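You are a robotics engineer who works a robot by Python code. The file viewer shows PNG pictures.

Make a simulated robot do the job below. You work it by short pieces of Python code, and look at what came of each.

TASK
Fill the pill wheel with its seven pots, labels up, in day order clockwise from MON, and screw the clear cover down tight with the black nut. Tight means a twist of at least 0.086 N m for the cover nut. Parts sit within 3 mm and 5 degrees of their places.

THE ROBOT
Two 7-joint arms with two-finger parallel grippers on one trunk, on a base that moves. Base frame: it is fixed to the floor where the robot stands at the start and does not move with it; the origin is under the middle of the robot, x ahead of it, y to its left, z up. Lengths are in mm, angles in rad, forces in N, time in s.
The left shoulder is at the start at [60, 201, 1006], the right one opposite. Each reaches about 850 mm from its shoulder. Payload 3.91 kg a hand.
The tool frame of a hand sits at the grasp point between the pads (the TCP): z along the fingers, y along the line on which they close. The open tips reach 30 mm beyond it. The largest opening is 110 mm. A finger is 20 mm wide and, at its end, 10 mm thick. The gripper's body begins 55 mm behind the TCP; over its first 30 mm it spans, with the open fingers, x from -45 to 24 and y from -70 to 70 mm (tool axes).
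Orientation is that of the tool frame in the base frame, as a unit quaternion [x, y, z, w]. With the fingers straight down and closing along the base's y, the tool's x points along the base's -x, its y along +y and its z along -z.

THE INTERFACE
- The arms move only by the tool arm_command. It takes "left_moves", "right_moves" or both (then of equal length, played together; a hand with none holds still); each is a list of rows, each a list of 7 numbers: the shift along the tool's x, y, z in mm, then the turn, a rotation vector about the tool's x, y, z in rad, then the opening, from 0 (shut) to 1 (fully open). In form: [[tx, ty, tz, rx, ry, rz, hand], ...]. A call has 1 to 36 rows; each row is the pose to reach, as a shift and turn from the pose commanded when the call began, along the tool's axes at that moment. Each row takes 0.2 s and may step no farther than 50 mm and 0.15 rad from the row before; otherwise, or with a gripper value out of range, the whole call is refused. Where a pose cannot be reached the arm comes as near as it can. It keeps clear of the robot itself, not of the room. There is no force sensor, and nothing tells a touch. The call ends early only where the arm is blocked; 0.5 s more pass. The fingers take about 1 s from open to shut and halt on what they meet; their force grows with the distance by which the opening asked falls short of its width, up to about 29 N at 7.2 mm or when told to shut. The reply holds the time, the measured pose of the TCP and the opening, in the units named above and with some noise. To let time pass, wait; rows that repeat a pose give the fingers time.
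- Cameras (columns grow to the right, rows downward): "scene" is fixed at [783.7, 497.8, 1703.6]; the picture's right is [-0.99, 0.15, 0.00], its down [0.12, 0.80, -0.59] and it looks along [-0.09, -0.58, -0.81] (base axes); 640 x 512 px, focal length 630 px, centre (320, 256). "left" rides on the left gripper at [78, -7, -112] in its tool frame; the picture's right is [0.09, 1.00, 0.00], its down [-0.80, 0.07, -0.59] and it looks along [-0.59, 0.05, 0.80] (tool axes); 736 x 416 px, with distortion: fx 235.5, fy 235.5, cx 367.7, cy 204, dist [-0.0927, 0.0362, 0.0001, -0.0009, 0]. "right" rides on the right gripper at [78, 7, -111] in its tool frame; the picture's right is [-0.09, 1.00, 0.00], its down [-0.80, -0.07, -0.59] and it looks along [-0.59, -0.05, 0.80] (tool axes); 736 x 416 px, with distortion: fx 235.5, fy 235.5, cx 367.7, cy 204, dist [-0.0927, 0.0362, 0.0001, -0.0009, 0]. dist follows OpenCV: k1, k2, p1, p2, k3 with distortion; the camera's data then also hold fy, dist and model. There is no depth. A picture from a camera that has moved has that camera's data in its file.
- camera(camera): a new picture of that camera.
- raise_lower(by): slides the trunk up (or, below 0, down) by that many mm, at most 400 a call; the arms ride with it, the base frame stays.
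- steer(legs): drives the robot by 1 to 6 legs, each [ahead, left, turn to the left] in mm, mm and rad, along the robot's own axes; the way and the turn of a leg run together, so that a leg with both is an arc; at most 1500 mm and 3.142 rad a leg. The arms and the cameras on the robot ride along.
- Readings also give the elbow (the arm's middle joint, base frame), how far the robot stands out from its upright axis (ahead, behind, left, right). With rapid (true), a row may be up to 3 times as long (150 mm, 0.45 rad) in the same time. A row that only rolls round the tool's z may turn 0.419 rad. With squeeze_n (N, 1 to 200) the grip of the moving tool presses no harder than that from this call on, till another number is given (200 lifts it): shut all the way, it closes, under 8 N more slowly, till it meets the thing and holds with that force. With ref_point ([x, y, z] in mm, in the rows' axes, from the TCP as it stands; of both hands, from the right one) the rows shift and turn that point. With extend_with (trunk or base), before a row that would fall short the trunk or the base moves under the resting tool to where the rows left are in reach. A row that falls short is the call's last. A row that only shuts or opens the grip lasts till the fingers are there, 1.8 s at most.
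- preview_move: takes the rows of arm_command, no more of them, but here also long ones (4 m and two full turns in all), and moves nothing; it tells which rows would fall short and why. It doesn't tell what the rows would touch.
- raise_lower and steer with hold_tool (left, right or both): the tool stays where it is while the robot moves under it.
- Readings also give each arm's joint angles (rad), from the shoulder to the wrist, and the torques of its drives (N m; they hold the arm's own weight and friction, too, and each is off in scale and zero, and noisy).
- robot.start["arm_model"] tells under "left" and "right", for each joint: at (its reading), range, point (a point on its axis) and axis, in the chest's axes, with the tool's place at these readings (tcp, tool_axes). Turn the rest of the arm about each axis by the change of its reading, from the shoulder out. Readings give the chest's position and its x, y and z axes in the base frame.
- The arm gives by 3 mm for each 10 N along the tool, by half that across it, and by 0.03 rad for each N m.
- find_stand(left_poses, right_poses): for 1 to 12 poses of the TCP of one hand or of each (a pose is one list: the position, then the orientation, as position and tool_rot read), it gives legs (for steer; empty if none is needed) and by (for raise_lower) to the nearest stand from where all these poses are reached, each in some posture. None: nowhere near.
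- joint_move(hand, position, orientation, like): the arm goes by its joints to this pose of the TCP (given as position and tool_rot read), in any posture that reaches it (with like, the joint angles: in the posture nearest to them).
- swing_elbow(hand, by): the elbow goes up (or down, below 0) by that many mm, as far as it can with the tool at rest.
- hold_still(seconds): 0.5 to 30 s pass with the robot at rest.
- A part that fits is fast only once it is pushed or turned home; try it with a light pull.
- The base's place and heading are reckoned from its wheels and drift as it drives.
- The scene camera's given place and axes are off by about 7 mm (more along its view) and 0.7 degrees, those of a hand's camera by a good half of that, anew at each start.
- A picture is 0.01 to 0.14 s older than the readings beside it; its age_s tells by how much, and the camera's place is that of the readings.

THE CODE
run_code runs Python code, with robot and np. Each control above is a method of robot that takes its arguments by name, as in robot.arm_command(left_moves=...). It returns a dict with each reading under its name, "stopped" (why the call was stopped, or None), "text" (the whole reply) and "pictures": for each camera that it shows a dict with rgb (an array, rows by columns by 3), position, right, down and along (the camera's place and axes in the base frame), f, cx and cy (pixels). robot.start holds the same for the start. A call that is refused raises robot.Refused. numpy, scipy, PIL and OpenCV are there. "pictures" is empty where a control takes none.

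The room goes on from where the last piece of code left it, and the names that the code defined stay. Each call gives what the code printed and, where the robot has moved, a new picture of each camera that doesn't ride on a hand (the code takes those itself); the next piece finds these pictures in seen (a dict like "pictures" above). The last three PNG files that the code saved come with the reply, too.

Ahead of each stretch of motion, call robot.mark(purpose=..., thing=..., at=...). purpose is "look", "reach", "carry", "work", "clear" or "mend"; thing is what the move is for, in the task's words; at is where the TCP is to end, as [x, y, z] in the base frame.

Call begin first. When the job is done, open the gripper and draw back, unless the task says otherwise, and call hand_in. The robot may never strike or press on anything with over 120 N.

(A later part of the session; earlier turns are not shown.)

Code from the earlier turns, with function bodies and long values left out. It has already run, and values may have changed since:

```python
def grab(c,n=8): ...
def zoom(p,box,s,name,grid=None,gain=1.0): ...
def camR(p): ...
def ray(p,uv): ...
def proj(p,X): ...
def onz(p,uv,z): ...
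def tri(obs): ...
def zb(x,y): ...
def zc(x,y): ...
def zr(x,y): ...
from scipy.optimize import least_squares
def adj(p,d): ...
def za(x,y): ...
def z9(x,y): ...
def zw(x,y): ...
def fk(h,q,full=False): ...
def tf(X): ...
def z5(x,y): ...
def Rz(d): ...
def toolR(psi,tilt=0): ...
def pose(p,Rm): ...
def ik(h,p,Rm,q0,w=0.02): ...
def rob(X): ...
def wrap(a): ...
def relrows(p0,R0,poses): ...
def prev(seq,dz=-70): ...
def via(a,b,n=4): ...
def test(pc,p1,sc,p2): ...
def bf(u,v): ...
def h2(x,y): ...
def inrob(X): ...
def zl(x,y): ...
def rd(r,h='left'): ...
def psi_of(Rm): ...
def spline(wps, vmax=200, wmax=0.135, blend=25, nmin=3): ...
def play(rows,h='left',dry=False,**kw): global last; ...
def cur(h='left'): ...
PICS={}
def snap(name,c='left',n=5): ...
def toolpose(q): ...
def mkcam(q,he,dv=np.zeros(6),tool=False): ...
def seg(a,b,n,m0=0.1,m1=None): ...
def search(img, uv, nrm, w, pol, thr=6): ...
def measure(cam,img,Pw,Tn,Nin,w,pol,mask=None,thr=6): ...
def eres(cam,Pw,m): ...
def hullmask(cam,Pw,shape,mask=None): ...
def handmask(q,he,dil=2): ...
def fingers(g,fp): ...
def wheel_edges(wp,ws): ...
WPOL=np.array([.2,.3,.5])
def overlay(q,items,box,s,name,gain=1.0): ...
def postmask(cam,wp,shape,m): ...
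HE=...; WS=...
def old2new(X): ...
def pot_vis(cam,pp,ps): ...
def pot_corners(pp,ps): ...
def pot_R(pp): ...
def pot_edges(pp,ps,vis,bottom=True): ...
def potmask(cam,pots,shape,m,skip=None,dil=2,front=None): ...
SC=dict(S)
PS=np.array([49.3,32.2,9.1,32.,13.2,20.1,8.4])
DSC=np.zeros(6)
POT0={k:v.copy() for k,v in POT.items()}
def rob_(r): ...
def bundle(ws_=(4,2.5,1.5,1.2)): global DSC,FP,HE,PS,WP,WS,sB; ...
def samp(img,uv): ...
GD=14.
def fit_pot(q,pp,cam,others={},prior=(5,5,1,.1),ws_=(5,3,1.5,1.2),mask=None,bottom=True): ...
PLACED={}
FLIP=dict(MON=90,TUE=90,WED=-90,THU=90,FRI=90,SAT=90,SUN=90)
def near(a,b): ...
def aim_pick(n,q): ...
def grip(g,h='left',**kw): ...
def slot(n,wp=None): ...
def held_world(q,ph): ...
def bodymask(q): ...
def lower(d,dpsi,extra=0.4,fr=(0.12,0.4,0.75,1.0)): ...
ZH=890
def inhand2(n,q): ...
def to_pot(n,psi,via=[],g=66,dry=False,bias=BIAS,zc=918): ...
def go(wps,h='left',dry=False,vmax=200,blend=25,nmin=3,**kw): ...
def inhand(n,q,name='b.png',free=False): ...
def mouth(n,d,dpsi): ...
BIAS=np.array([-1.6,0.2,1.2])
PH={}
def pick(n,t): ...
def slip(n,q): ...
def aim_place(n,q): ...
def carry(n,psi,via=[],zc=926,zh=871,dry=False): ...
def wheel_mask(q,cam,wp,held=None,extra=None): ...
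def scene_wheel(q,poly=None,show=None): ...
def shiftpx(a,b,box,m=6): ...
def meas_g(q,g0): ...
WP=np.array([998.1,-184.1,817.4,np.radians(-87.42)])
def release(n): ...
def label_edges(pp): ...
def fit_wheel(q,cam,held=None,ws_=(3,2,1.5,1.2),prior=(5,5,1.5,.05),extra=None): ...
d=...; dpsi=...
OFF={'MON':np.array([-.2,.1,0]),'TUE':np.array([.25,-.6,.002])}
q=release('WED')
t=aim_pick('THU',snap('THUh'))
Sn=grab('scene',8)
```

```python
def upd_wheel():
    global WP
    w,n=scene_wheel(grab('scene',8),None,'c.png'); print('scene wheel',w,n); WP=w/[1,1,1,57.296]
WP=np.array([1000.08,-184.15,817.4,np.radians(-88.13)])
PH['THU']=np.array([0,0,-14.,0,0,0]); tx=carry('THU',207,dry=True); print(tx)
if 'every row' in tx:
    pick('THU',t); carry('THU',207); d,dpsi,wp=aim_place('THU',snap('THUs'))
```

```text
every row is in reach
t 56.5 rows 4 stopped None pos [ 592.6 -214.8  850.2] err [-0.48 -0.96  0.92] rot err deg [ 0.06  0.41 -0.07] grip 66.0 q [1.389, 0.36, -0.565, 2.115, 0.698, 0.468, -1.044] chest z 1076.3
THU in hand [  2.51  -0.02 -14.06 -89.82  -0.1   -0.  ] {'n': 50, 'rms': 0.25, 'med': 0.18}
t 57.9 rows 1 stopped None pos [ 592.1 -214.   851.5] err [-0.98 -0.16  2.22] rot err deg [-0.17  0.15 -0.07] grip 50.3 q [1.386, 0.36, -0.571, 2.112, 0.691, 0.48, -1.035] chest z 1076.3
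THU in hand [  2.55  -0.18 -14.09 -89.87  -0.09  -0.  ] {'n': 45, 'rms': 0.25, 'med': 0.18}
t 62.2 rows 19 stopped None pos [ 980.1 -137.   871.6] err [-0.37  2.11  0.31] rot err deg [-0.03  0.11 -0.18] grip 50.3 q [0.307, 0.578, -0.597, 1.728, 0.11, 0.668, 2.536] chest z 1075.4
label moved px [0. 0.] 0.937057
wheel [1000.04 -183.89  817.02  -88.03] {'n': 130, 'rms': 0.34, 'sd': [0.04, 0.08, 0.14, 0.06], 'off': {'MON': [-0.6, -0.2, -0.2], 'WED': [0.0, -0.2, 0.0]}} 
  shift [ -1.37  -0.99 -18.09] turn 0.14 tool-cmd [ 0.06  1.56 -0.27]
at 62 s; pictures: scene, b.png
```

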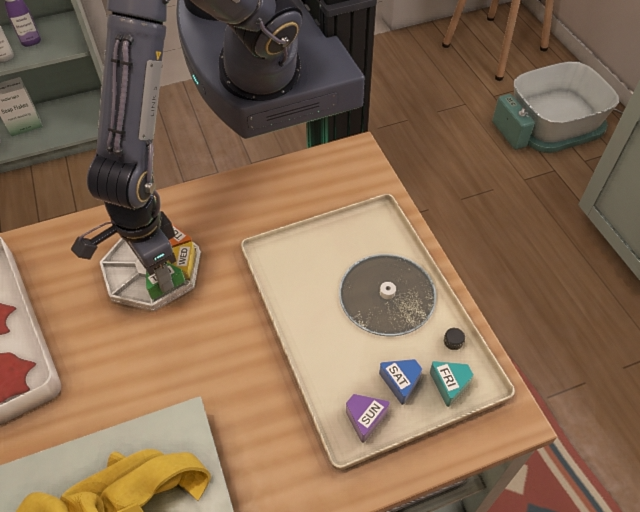

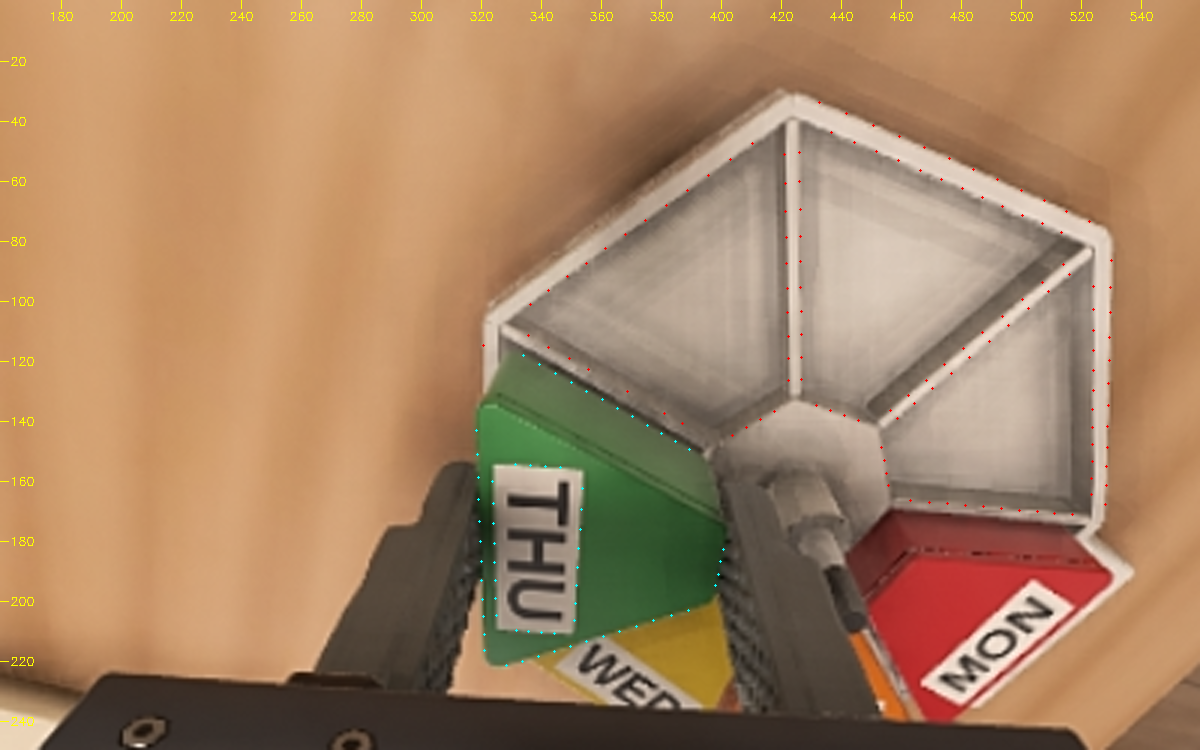

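```python
OFF['WED']=np.array([0,-.2,0])
def seat(n,d,dpsi):
    d,dpsi,wp=mouth(n,d,dpsi)
    if np.linalg.norm(d[:2])<0.9 and abs(dpsi)<.6:
        lower(d,dpsi*.5,extra=0.0); d,dpsi,wp=aim_place(n,snap(n+'s3'))
    return d,dpsi,wp
d,dpsi,wp=seat('THU',d,dpsi)
```

```text
t 63.0 rows 2 stopped None pos [ 977.  -139.1  868.5] err [-2.1   1.01  1.49] rot err deg [-0.11 -0.03  0.15] grip 50.3 q [0.311, 0.581, -0.597, 1.735, 0.115, 0.656, 2.538] chest z 1075.3
label moved px [0. 0.] 0.93302745
wheel [ 998.66 -183.92  817.45  -88.1 ] {'n': 140, 'rms': 0.32, 'sd': [0.04, 0.07, 0.12, 0.05], 'off': {'MON': [-0.5, -0.4, -0.2]}} 
  shift [  0.53   0.32 -14.73] turn -0.41 tool-cmd [-1.8   1.28  1.09]
t 64.1 rows 4 stopped None pos [ 979.1 -140.2  854.6] err [-0.52 -0.42  2.32] rot err deg [ 0.11  0.03 -0.09] grip 50.3 q [0.333, 0.616, -0.581, 1.731, 0.131, 0.623, 2.52] chest z 1075.4
label moved px [0. 0.] 0.93711984
wheel [ 999.72 -185.22  817.89  -87.97] {'n': 121, 'rms': 0.31, 'sd': [0.04, 0.08, 0.13, 0.06], 'off': {'MON': [-0.6, -0.4, -0.3]}} 
  shift [-0.38 -1.   -0.39] turn 0.14 tool-cmd [-0.48  0.78  1.92]
at 64 s; pictures: scene, b.png
```

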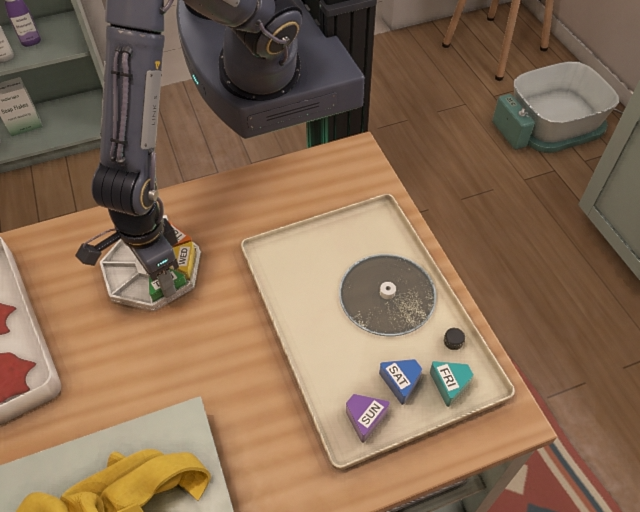

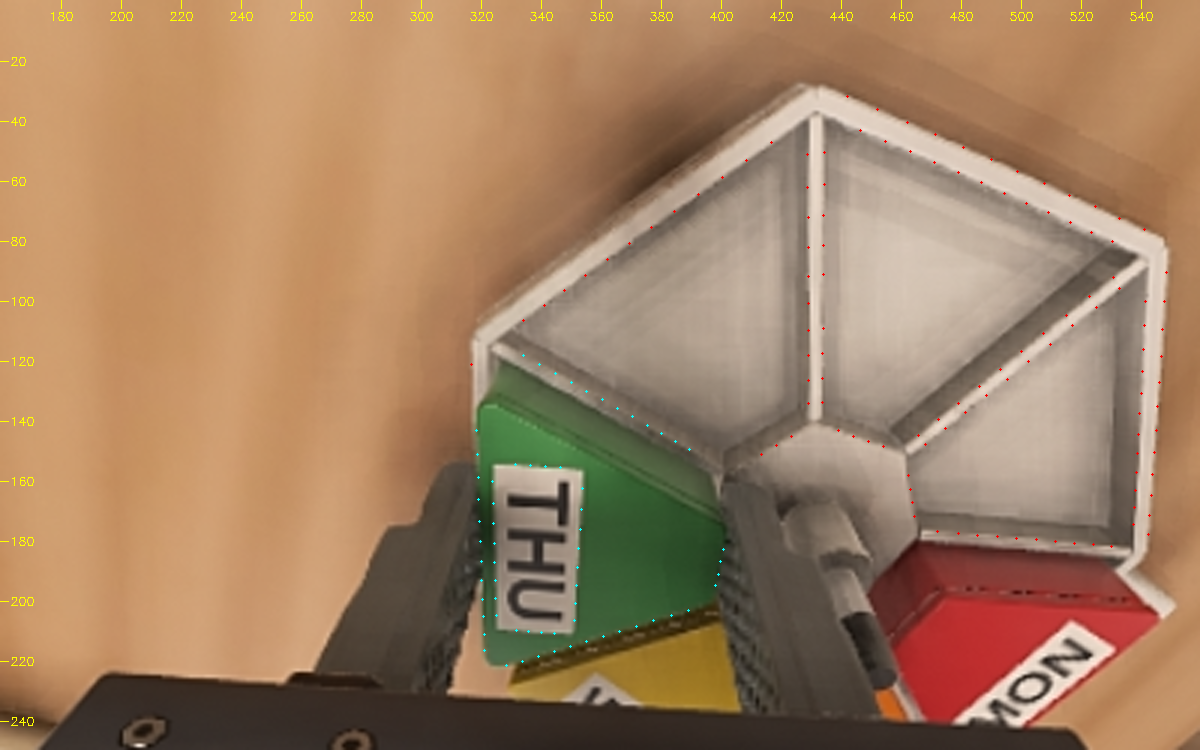

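```python
def release(n,g=57,sq=2):
    c=cur(); robot.mark(purpose='clear',thing=n+' pot',at=[float(c[0]),float(c[1]),915.]); grip(g,squeeze_n=sq)
    q=snap(n+'r'); print('opening in picture',np.array(meas_g(q,q['g']))-2.3)
    a=PICS[n+'s3']; out=[]
    for p_ in (a,q):
        w,i,m=fit_wheel(p_,mkcam(p_,HE),held_world(p_,PH[n])); out.append(p_['T'][1].T@(w[:3]-p_['T'][0]))
    print('wheel moved in tool axes',out[1]-out[0],'label',slip(n,q))
    zoom(q,(160,0,560,250),3,'b.png',20); PLACED[n]=slot(n); return q
q=release('THU')
print(to_pot('FRI',100,dry=True,bias=BIAS))
```

```text
t 66.2 rows 1 stopped None pos [ 978.2 -139.5  853.1] err [-1.42  0.28  0.82] rot err deg [-0.3   0.28  0.02] grip 55.9 q [0.335, 0.62, -0.579, 1.726, 0.134, 0.628, 2.52] chest z 1075.3
opening in picture [55.6  62.85]
wheel moved in tool axes [-0.18 -0.13 -0.98] label (array([-0.38,  1.5 ]), np.float32(0.91365564))
every row is in reach
at 66 s; pictures: scene, b.png
```

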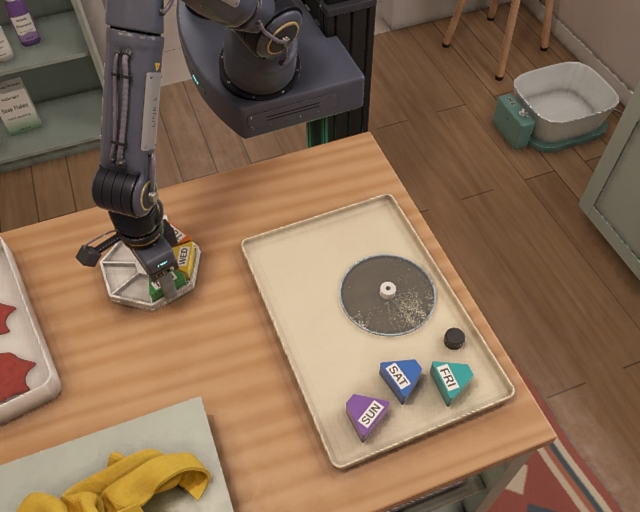

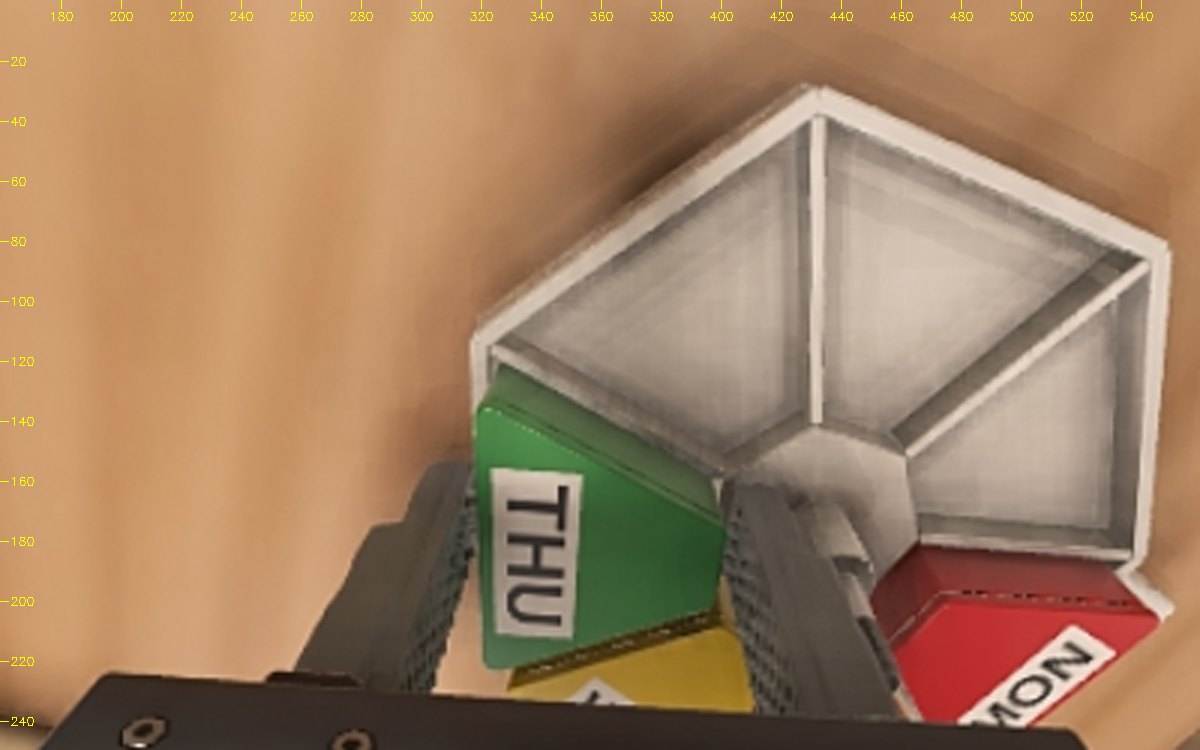

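```python
def to_pot(n,psi,via=[],g=65,dry=False,bias=BIAS,zc=918):
    p=POT0[n]; c=cur(); T=np.r_[p[:2],ZH]-bias; psi=near(np.degrees(p[3])+FLIP[n],psi)
    if not dry: robot.mark(purpose='reach',thing=n+' pot',at=[float(p[0]),float(p[1]),float(p[2]+GD)])
    W=[[c[0],c[1],zc+8,c[3],c[4]]]+[[*v,g] for v in via]
    a=np.array(W[-1]); b=np.array([*T,psi,g]); m=a+(b-a)*0.75; m[2]=zc; m[4]=g
    return go(W+[list(m),list(b)],dry=dry,blend=[20]+[60]*len(via)+[60],**({} if dry else dict(squeeze_n=12)))
to_pot('FRI',100,bias=np.array([-1.4,0.3,1.0]))
t=aim_pick('FRI',snap('FRIh')); upd_wheel()
```

```text
t 70.6 rows 18 stopped None pos [538.1 113.7 891.6] err [-2.23  0.3   2.6 ] rot err deg [ 0.04  0.41 -0.1 ] grip 64.3 q [1.662, 1.035, -0.173, 0.328, 0.199, 1.433, -0.18] chest z 1075.7
FRI seen [538.92 112.86 836.56  10.74] {'n': 63, 'rms': 0.27, 'med': 0.13} shift [ -0.33  -1.   -40.56] turn 0.13 tool-cmd [-1.08  0.45  2.12]
scene wheel [1000.08 -184.15  817.4   -88.15] 121
at 71 s; pictures: scene, a.png, c.png
```

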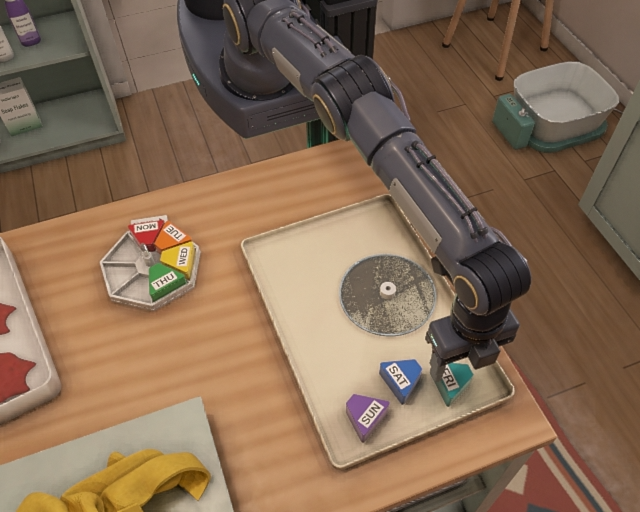

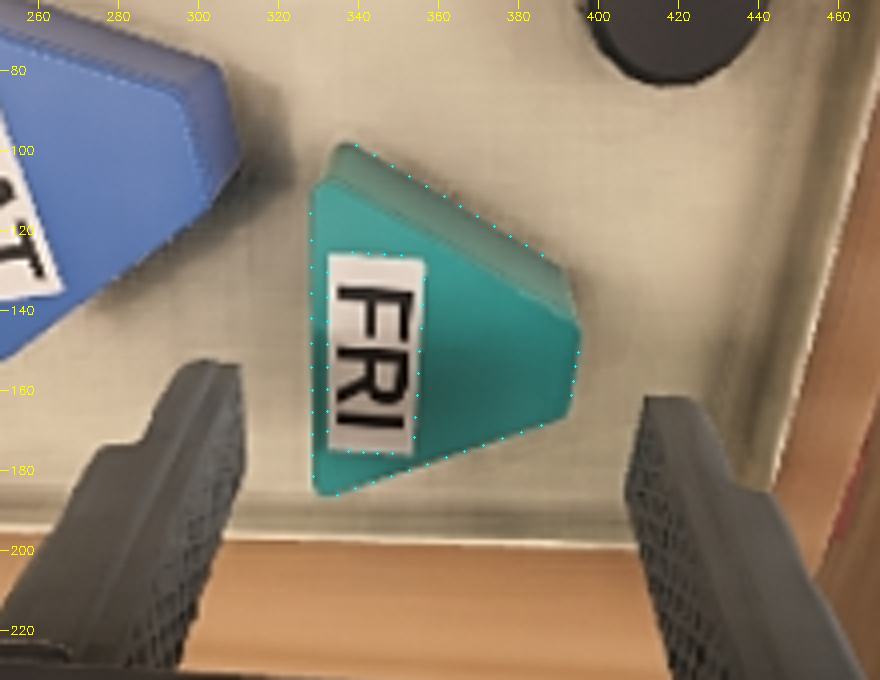

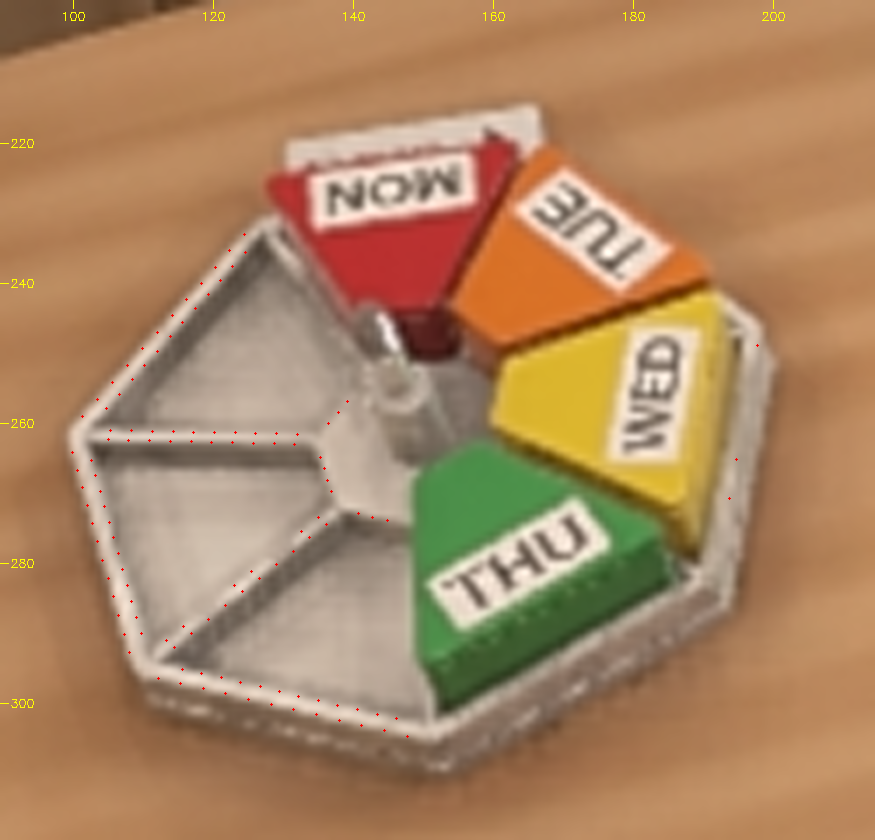

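```python
BW=np.array([-0.6,0.9,0.0])
pick('FRI',t); tx=carry('FRI',156,dry=True); print(tx)
if 'every row' in tx:
    carry('FRI',156); d,dpsi,wp=aim_place('FRI',snap('FRIs'))
```

```text
t 72.4 rows 4 stopped None pos [538.7 110.9 850.6] err [-1.3  -1.51  2.16] rot err deg [-0.02  0.16 -0.07] grip 64.3 q [1.658, 1.073, -0.171, 0.38, 0.201, 1.344, -0.187] chest z 1075.7
FRI in hand [  2.2   -1.1  -13.72 -89.81  -0.12   0.  ] {'n': 62, 'rms': 0.26, 'med': 0.16}
t 73.8 rows 1 stopped None pos [538.1 110.2 851.4] err [-1.9  -2.21  2.96] rot err deg [ 0.15  0.18 -0.07] grip 50.2 q [1.658, 1.068, -0.169, 0.389, 0.201, 1.337, -0.188] chest z 1075.7
FRI in hand [  1.84  -0.06 -13.84 -89.75  -0.06  -0.02] {'n': 58, 'rms': 0.3, 'med': 0.19}
every row is in reach
t 78.0 rows 19 stopped None pos [1023.9 -140.   872.4] err [1.33 0.12 1.56] rot err deg [-0.22  0.05 -0.26] grip 50.2 q [0.37, 0.602, -0.41, 1.634, -0.056, 0.721, 1.848] chest z 1075.1
label moved px [ 0.   -0.12] 0.9680783
wheel [ 999.59 -182.83  816.83  -88.13] {'n': 71, 'rms': 0.37, 'sd': [0.06, 0.09, 0.23, 0.08], 'off': {'MON': [-0.6, -0.2, -0.2], 'TUE': [0.1, -0.8, 0.0]}} 
  shift [ -1.39   1.56 -19.86] turn 0.06 tool-cmd [0.28 0.84 1.52]
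at 78 s; pictures: scene, b.png
```

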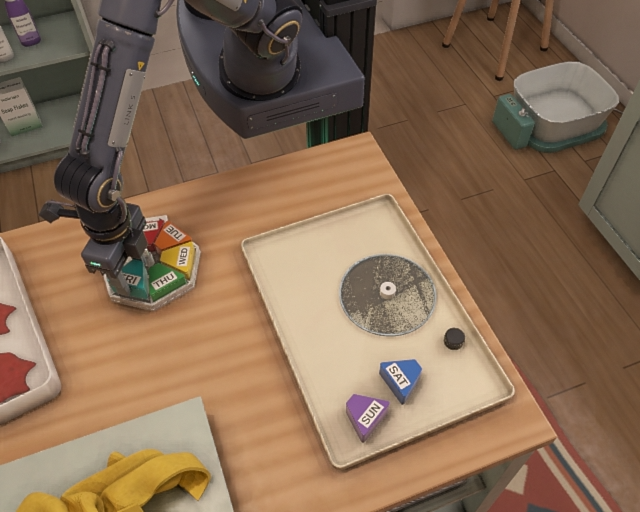

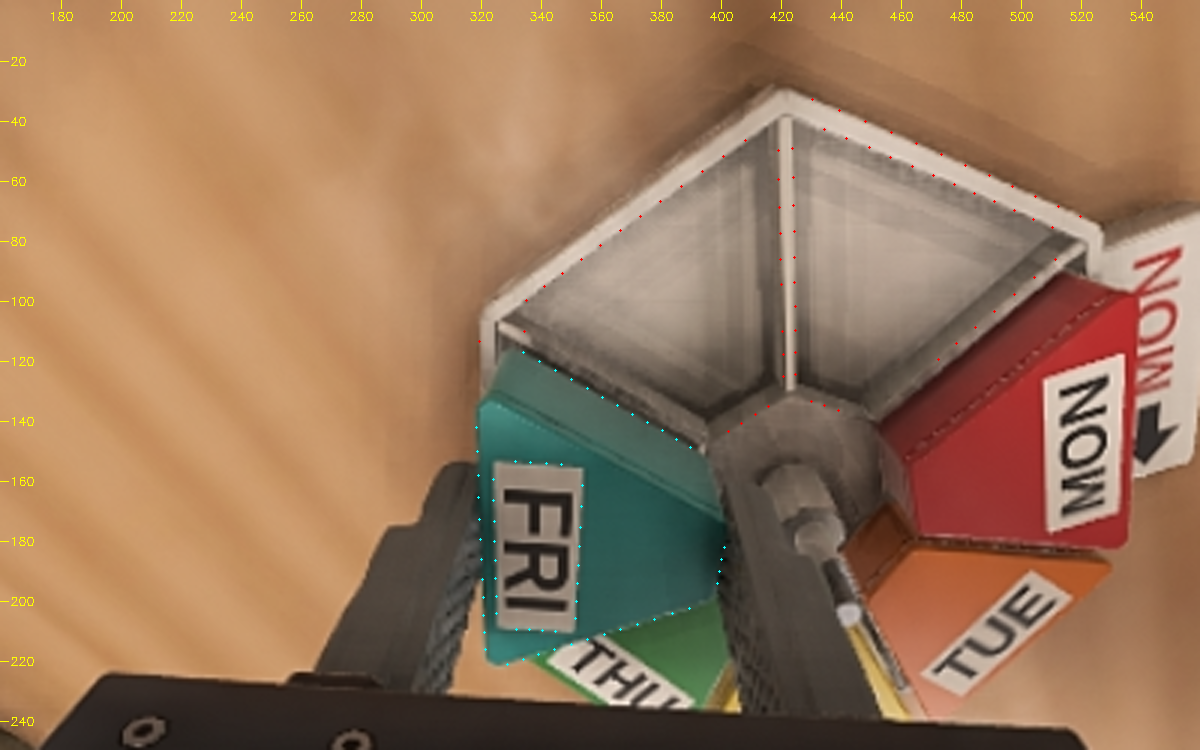

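```python
OFF['MON']=np.array([-.45,-.1,-.002]); OFF['THU']=np.array([.4,.8,0])
d,dpsi,wp=seat('FRI',d*[.85,.85,1],dpsi)
```

```text
t 78.9 rows 2 stopped None pos [1021.9 -139.6  865.6] err [ 0.52 -0.81  0.81] rot err deg [ 0.2  -0.16  0.15] grip 50.2 q [0.374, 0.616, -0.414, 1.639, -0.052, 0.695, 1.854] chest z 1075.1
label moved px [ 0.   -0.12] 0.96954405
wheel [ 999.47 -184.2   817.45  -88.15] {'n': 74, 'rms': 0.34, 'sd': [0.06, 0.09, 0.21, 0.07], 'off': {'MON': [-0.8, -0.4, -0.4], 'TUE': [-0.1, -0.8, -0.1]}} 
  shift [ -0.43   0.79 -11.95] turn -0.43 tool-cmd [ 0.31 -1.41  0.29]
at 79 s; pictures: scene, b.png
```

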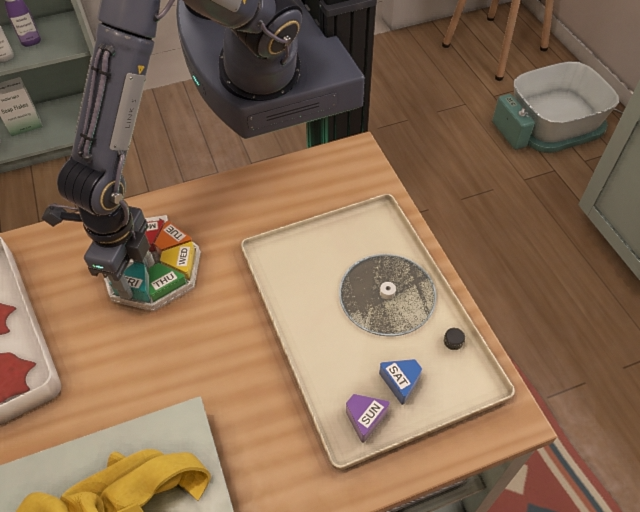

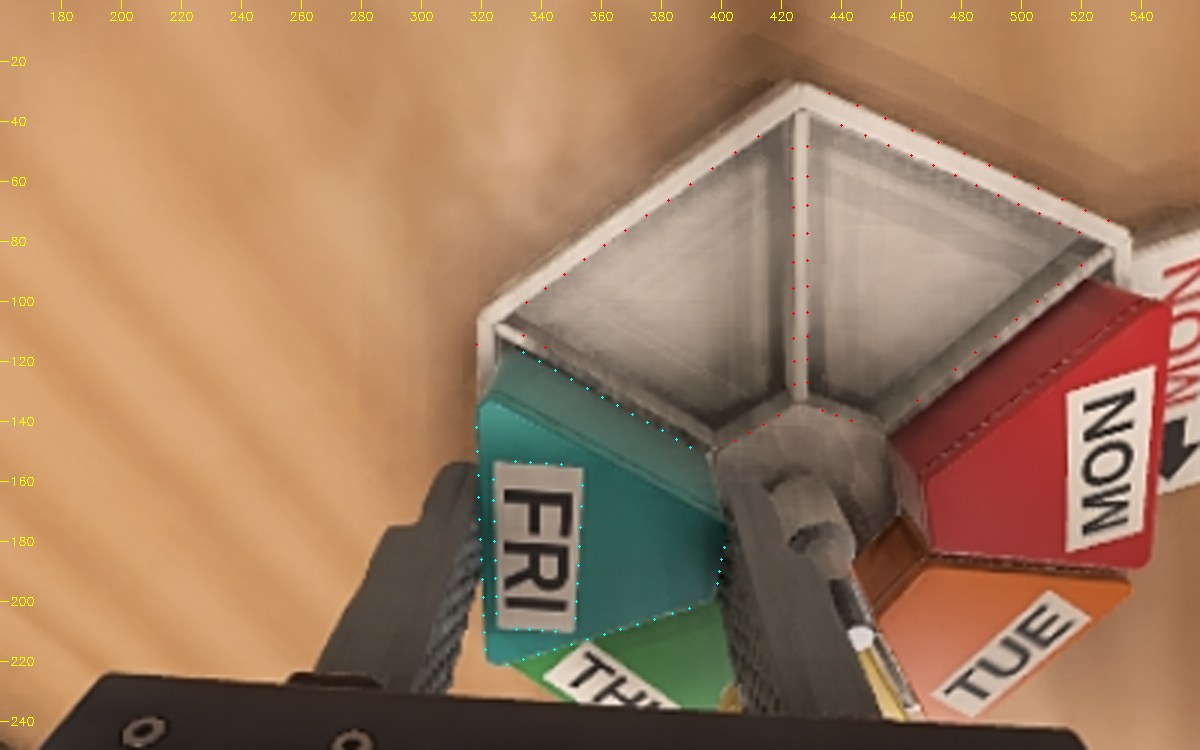

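```python
lower(d,dpsi*.6,extra=0.0,fr=(0.0,0.15,0.45,0.8,1.0)); d,dpsi,wp=aim_place('FRI',snap('FRIs3'))
```

```text
t 80.2 rows 5 stopped None pos [1022.2 -138.9  855.2] err [ 1.25 -0.9   2.36] rot err deg [ 0.18 -0.27  0.05] grip 50.2 q [0.394, 0.639, -0.405, 1.637, -0.042, 0.672, 1.834] chest z 1075.2
label moved px [ 0.   -0.12] 0.9671918
wheel [ 999.88 -184.18  817.94  -88.08] {'n': 75, 'rms': 0.37, 'sd': [0.05, 0.09, 0.21, 0.07], 'off': {'MON': [-0.9, -0.4, -0.3], 'TUE': [-0.3, -0.9, -0.1]}} 
  shift [ 0.12 -0.42 -1.68] turn -0.02 tool-cmd [ 0.43 -0.91  2.46]
at 80 s; pictures: scene, b.png
```

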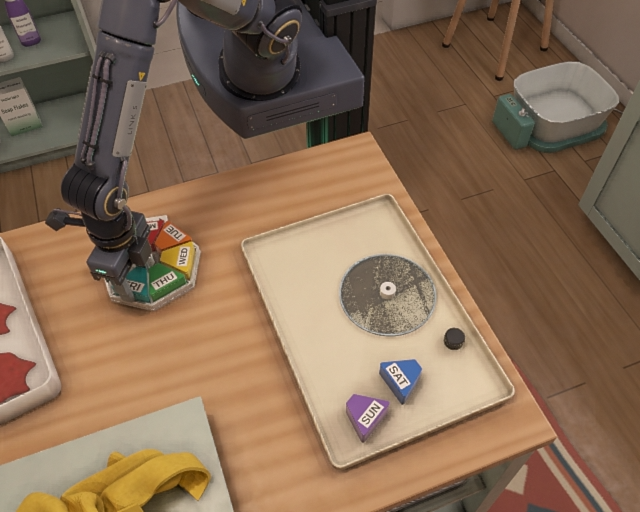

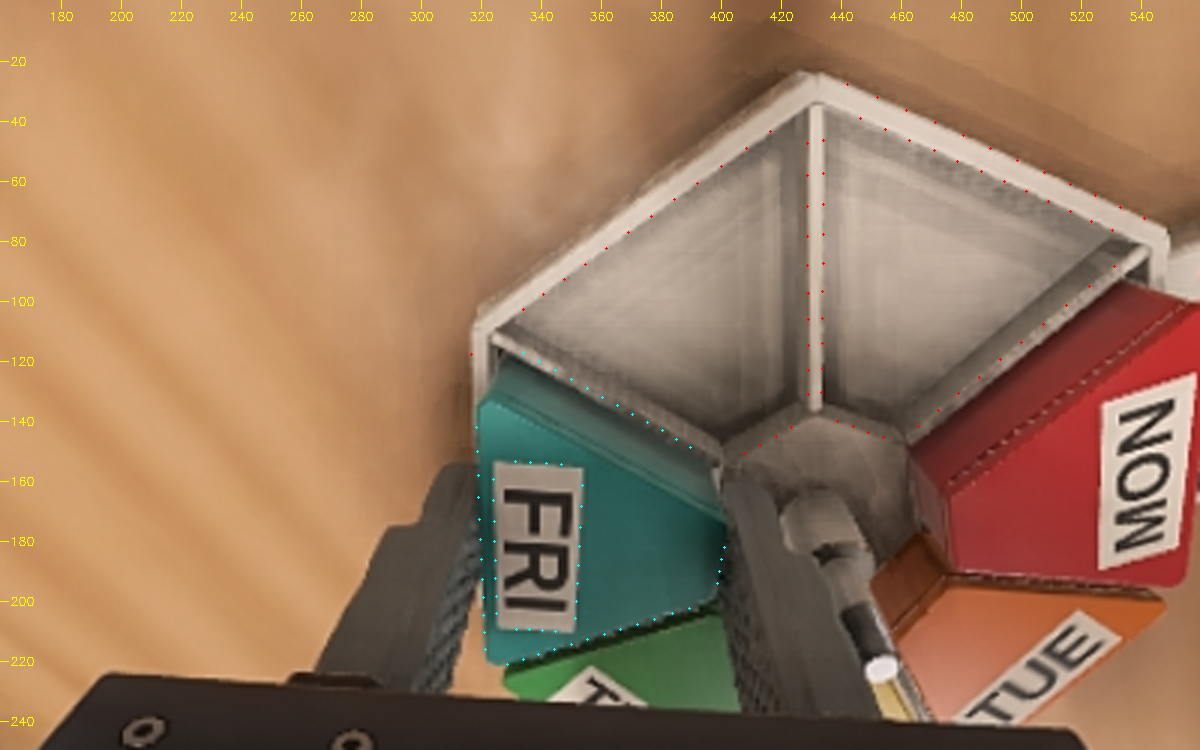

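```python
q=release('FRI')
assert 54<q['g']<60
to_pot('SAT',112,bias=np.array([-1.2,0.3,1.5]))
t=aim_pick('SAT',snap('SATh')); upd_wheel()
```

```text
t 81.0 rows 1 stopped None pos [1019.6 -138.2  854.3] err [-1.35 -0.2   1.46] rot err deg [0.07 0.34 0.16] grip 57.4 q [0.391, 0.646, -0.41, 1.634, -0.045, 0.675, 1.84] chest z 1075.1
opening in picture [57.1 64.1]
wheel moved in tool axes [ 1.89 -0.07 -1.76] label (array([-0.75, -1.12]), np.float32(0.9265907))
t 84.6 rows 16 stopped None pos [614.   95.8 890.7] err [-0.23 -0.75  2.2 ] rot err deg [-0.06  0.32  0.12] grip 64.9 q [1.494, 0.833, -0.211, 0.75, 0.176, 1.22, 0.098] chest z 1075.3
SAT seen [613.56  95.95 835.96  22.49] {'n': 64, 'rms': 0.26, 'med': 0.16} shift [ -0.99  -0.7  -40.02] turn 0.21 tool-cmd [0.32 0.1  1.48]
scene wheel [ 999.93 -184.44  817.4   -88.19] 73
at 85 s; pictures: scene, b.png, a.png, c.png
```

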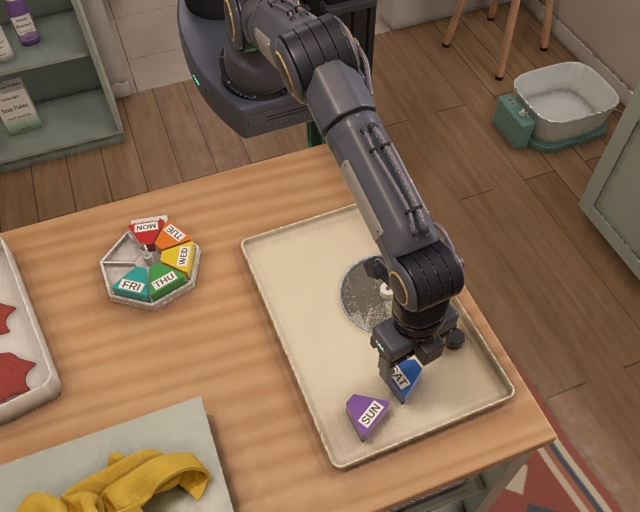

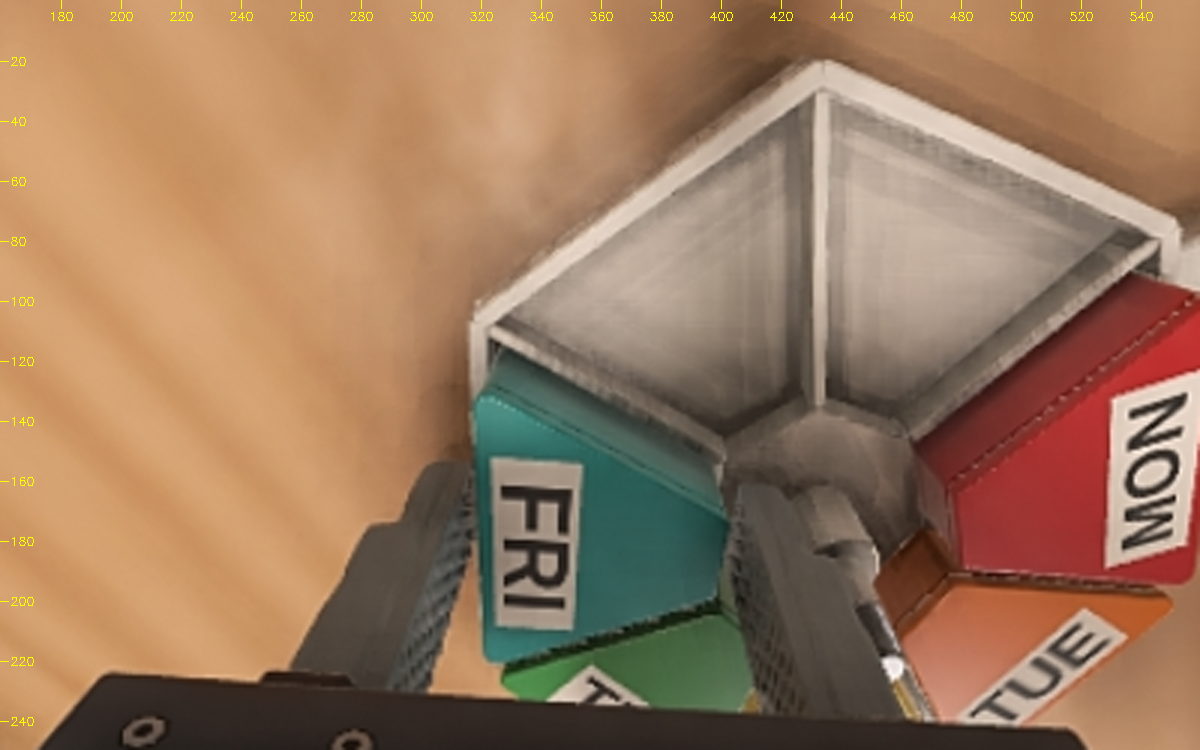

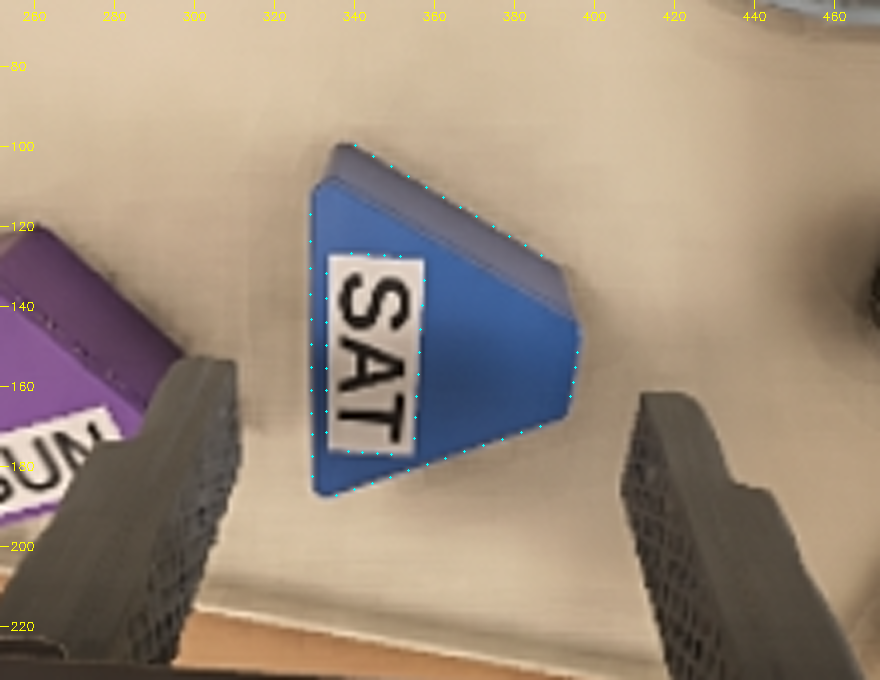

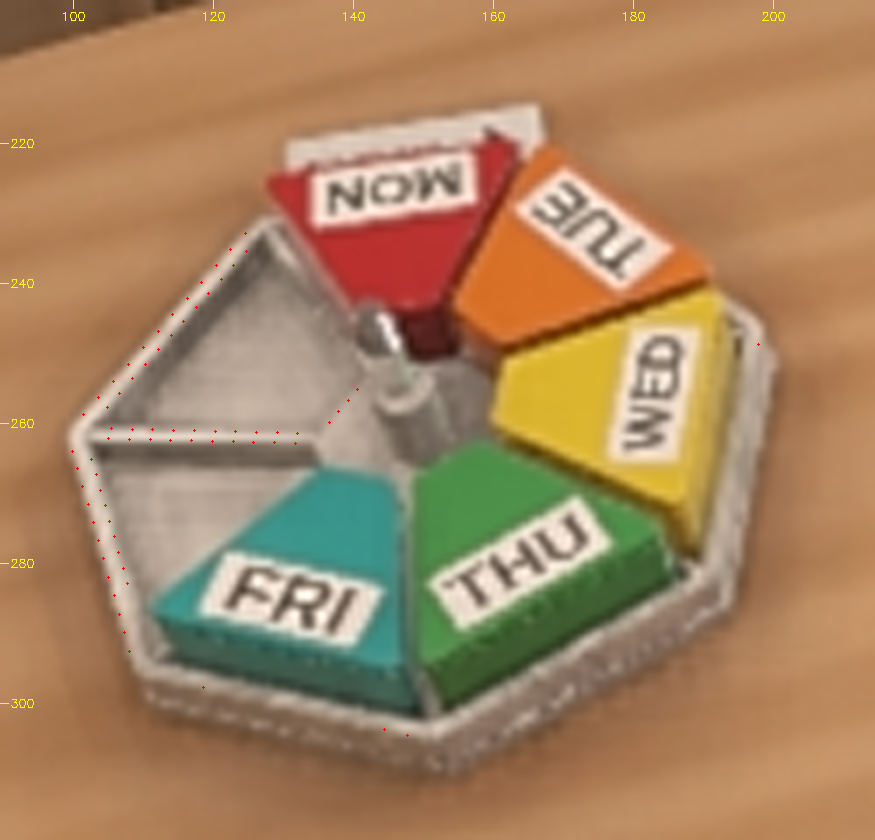

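```python
def scene_offsets(q,wp):
    c=adj(SC,DSC); out={}
    for n in PLACED:
        s=slot(n,wp)+[0,0,.6,0]; v=s.copy()
        for w in (1.5,1.0):
            m=measure(c,q['rgb'],*label_edges(v),None,w,None,None,10)
            r=least_squares(lambda x:rob_(eres(c,label_edges(np.r_[x[:2],s[2],x[2]])[0],m)/.4),v[[0,1,3]],x_scale=[1,1,.02]); v[[0,1,3]]=r.x
        out[n]=(v-s)[[0,1,3]]
    return out
so=scene_offsets(grab('scene',8),WP); print({k:(v*[1,1,57.3]).round(2).tolist() for k,v in so.items()}); print({k:(v*[1,1,57.3]).round(2).tolist() for k,v in OFF.items()})
BW=np.array([0,0.2,0.8])
pick('SAT',t); tx=carry('SAT',105,dry=True); print(tx)
if 'every row' in tx:
    carry('SAT',105); d,dpsi,wp=aim_place('SAT',snap('SATs'))
```

```text
{'MON': [-0.57, 0.06, -0.07], 'TUE': [0.4, -1.07, 0.06], 'WED': [0.51, -0.36, 0.19], 'THU': [0.36, 0.52, -0.64], 'FRI': [-0.45, 0.48, -0.19]}
{'MON': [-0.45, -0.1, -0.11], 'TUE': [0.25, -0.6, 0.11], 'WED': [0.0, -0.2, 0.0], 'THU': [0.4, 0.8, 0.0]}
t 85.8 rows 4 stopped None pos [612.9  95.4 851.4] err [-0.34 -0.45  2.92] rot err deg [-0.22  0.29 -0.09] grip 64.9 q [1.501, 0.897, -0.208, 0.757, 0.183, 1.15, 0.093] chest z 1075.3
SAT in hand [  0.21  -1.68 -14.12 -89.88  -0.11  -0.02] {'n': 63, 'rms': 0.24, 'med': 0.15}
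t 87.2 rows 1 stopped None pos [612.5  95.  851. ] err [-0.74 -0.85  2.52] rot err deg [-0.19  0.13  0.  ] grip 50.3 q [1.503, 0.895, -0.206, 0.761, 0.185, 1.145, 0.091] chest z 1075.3
SAT in hand [  0.72  -0.12 -14.05 -89.93  -0.18   0.03] {'n': 58, 'rms': 0.25, 'med': 0.17}
every row is in reach
t 91.3 rows 18 stopped None pos [1046.8 -173.7  871.3] err [-1.57 -0.99  1.05] rot err deg [-0.07 -0.09  0.12] grip 50.1 q [0.431, 0.586, -0.197, 1.674, -0.276, 0.712, 1.216] chest z 1076.0
label moved px [ 0.   -0.12] 0.91626596
wheel [ 999.17 -183.9   817.96  -88.24] {'n': 22, 'rms': 0.29, 'sd': [0.13, 0.16, 0.28, 0.15], 'off': {'MON': [-0.4, 0.1, 0.1], 'TUE': [-0.0, -0.7, 0.3], 'WED': [0.1, -0.1, 0.1]}} 
  shift [  0.65   1.23 -17.35] turn -0.24 tool-cmd [-1.43 -0.41  0.94]
at 91 s; pictures: scene, b.png
```

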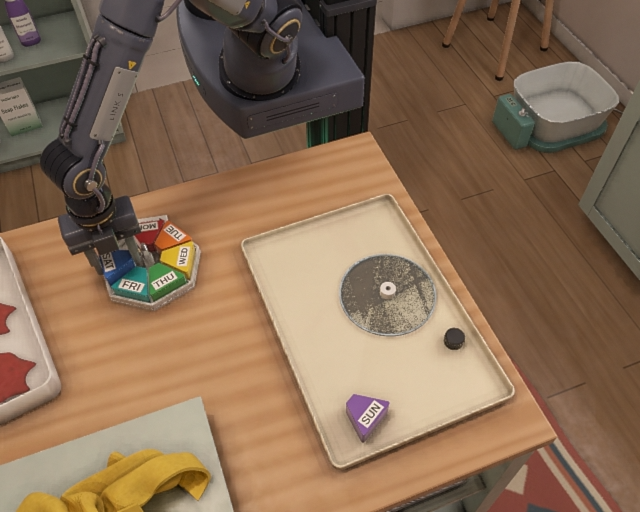

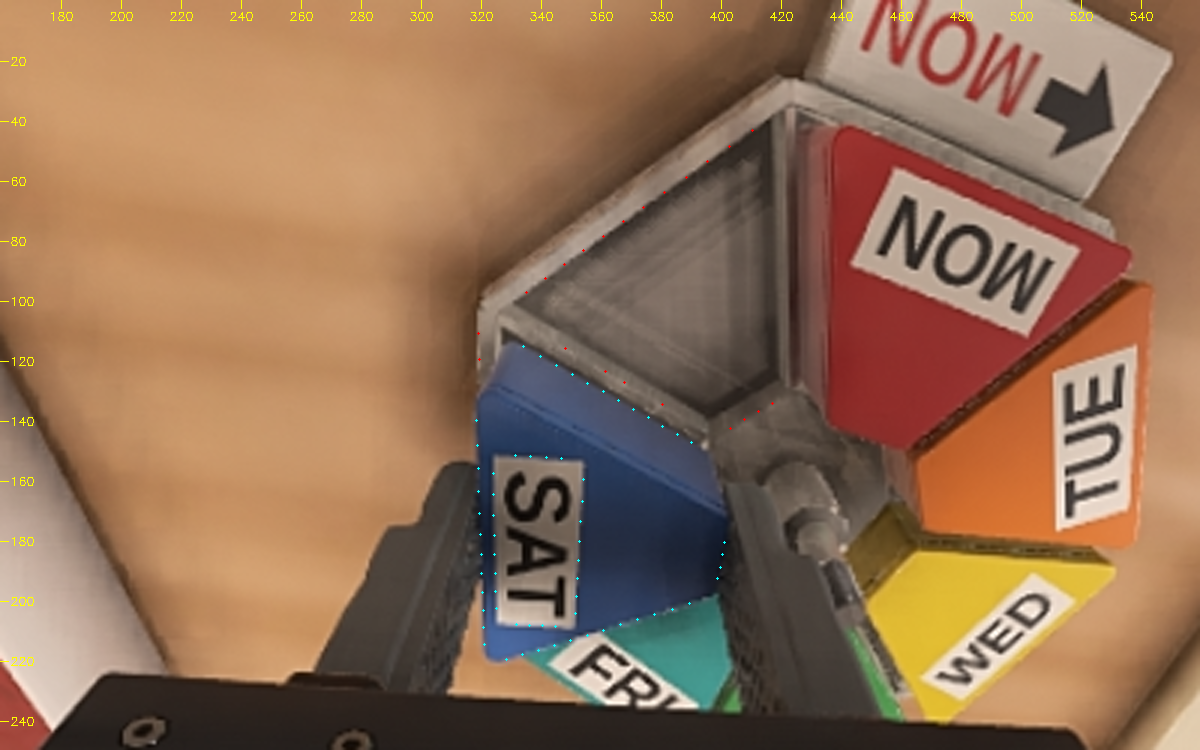

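```python
for k in so: OFF[k]=(OFF[k]+so[k])/2 if k in OFF else so[k]
def mouth(n,d,dpsi):
    c=cur(); dz=min(0,d[2]+14.3)
    play([[c[0]+d[0],c[1]+d[1],c[2]+dz/2,c[3]+dpsi,0],[c[0]+d[0],c[1]+d[1],c[2]+dz,c[3]+dpsi,0]])
    return aim_place(n,snap(n+'s2'))
d,dpsi,wp=aim_place('SAT',PICS['SATs'])
d,dpsi,wp=seat('SAT',d*[.9,.9,1],dpsi*.7)
```

```text
label moved px [ 0.   -0.12] 0.91626596
wheel [ 999.15 -183.93  818.01  -88.23] {'n': 22, 'rms': 0.29, 'sd': [0.13, 0.15, 0.28, 0.15], 'off': {'MON': [-0.4, 0.1, 0.1], 'TUE': [0.1, -0.7, 0.2], 'WED': [0.2, -0.1, 0.1], 'FRI': [-0.4, 0.9, -0.0]}} 
  shift [  0.63   1.2  -17.3 ] turn -0.24 tool-cmd [-1.43 -0.41  0.94]
t 92.1 rows 2 stopped None pos [1048.1 -171.9  869. ] err [-0.83 -0.28  1.75] rot err deg [-0.07 -0.09  0.29] grip 50.1 q [0.435, 0.595, -0.197, 1.667, -0.274, 0.709, 1.215] chest z 1076.0
label moved px [ 0.   -0.12] 0.920809
wheel [ 998.87 -183.41  817.27  -88.3 ] {'n': 27, 'rms': 0.28, 'sd': [0.12, 0.14, 0.27, 0.13], 'off': {'MON': [-0.4, 0.1, 0.1], 'TUE': [0.2, -0.7, -0.2], 'WED': [0.2, -0.1, 0.2], 'FRI': [-0.4, 1.0, 0.0]}} 
  shift [ -0.14   0.02 -14.86] turn -0.26 tool-cmd [-1.49  0.17  0.76]
t 93.3 rows 4 stopped None pos [1047.1 -172.1  854.7] err [-1.7 -0.5  2.3] rot err deg [-0.16 -0.02  0.01] grip 50.1 q [0.443, 0.628, -0.199, 1.665, -0.274, 0.677, 1.208] chest z 1076.0
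label moved px [ 0.   -0.12] 0.9248061
wheel [ 999.71 -183.95  817.91  -88.24] {'n': 19, 'rms': 0.19, 'sd': [0.1, 0.15, 0.24, 0.14], 'off': {'MON': [-0.6, -0.1, 0.1], 'TUE': [0.1, -0.9, -0.1], 'WED': [0.2, -0.3, 0.1]}} 
  shift [ 0.43  0.17 -0.17] turn 0.20 tool-cmd [-1.09 -0.47  1.57]
at 93 s; pictures: scene, b.png
```

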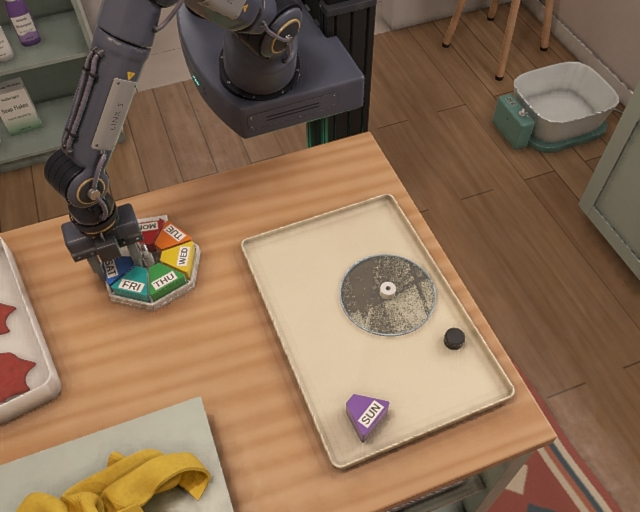

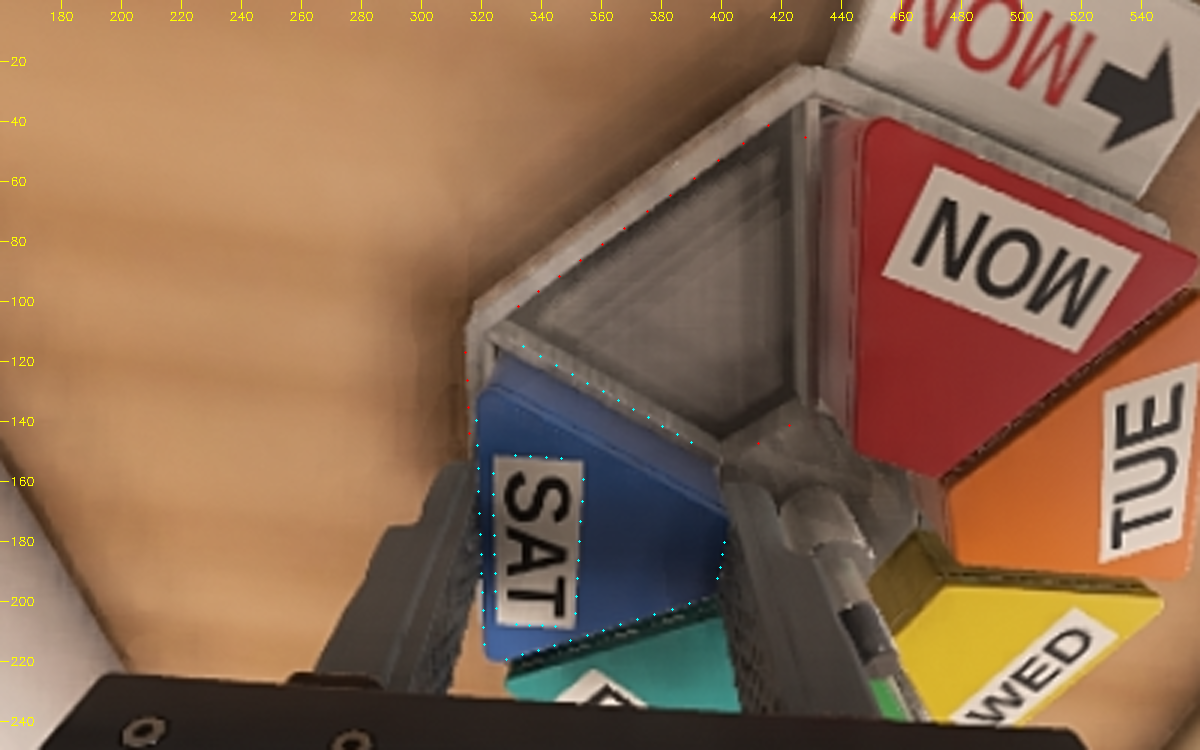

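```python
q=release('SAT')
assert 54<q['g']<60
tx=to_pot('SUN',222,bias=np.array([-1.0,0.0,1.5]),dry=True); print(tx)
if 'every row' in tx:
    to_pot('SUN',222,bias=np.array([-1.0,0.0,1.5]))
    t=aim_pick('SUN',snap('SUNh')); upd_wheel()
```

```text
t 94.7 rows 1 stopped None pos [1047.9 -172.2  852.1] err [-0.9 -0.6 -0.3] rot err deg [-0.18  0.14 -0.08] grip 57.6 q [0.442, 0.632, -0.199, 1.662, -0.276, 0.681, 1.208] chest z 1076.0
opening in picture [57.55 64.3 ]
wheel moved in tool axes [ 0.05  0.27 -0.44] label (array([0.25, 0.25]), np.float32(0.9114032))
every row is in reach
t 99.0 rows 19 stopped None pos [688.9 142.3 890.4] err [ 0.74 -1.82  1.9 ] rot err deg [-0.36 -0.02  0.02] grip 64.6 q [1.347, 1.035, -0.501, 0.367, 0.421, 1.433, 2.131] chest z 1076.4
SUN seen [687.54 143.47 836.66 132.22] {'n': 64, 'rms': 0.29, 'med': 0.14} shift [ -0.86   0.29 -40.14] turn 0.14 tool-cmd [ 0.25 -0.95  2.3 ]
scene wheel [1000.08 -184.25  817.4   -87.98] 27
at 99 s; pictures: scene, b.png, a.png, c.png
```

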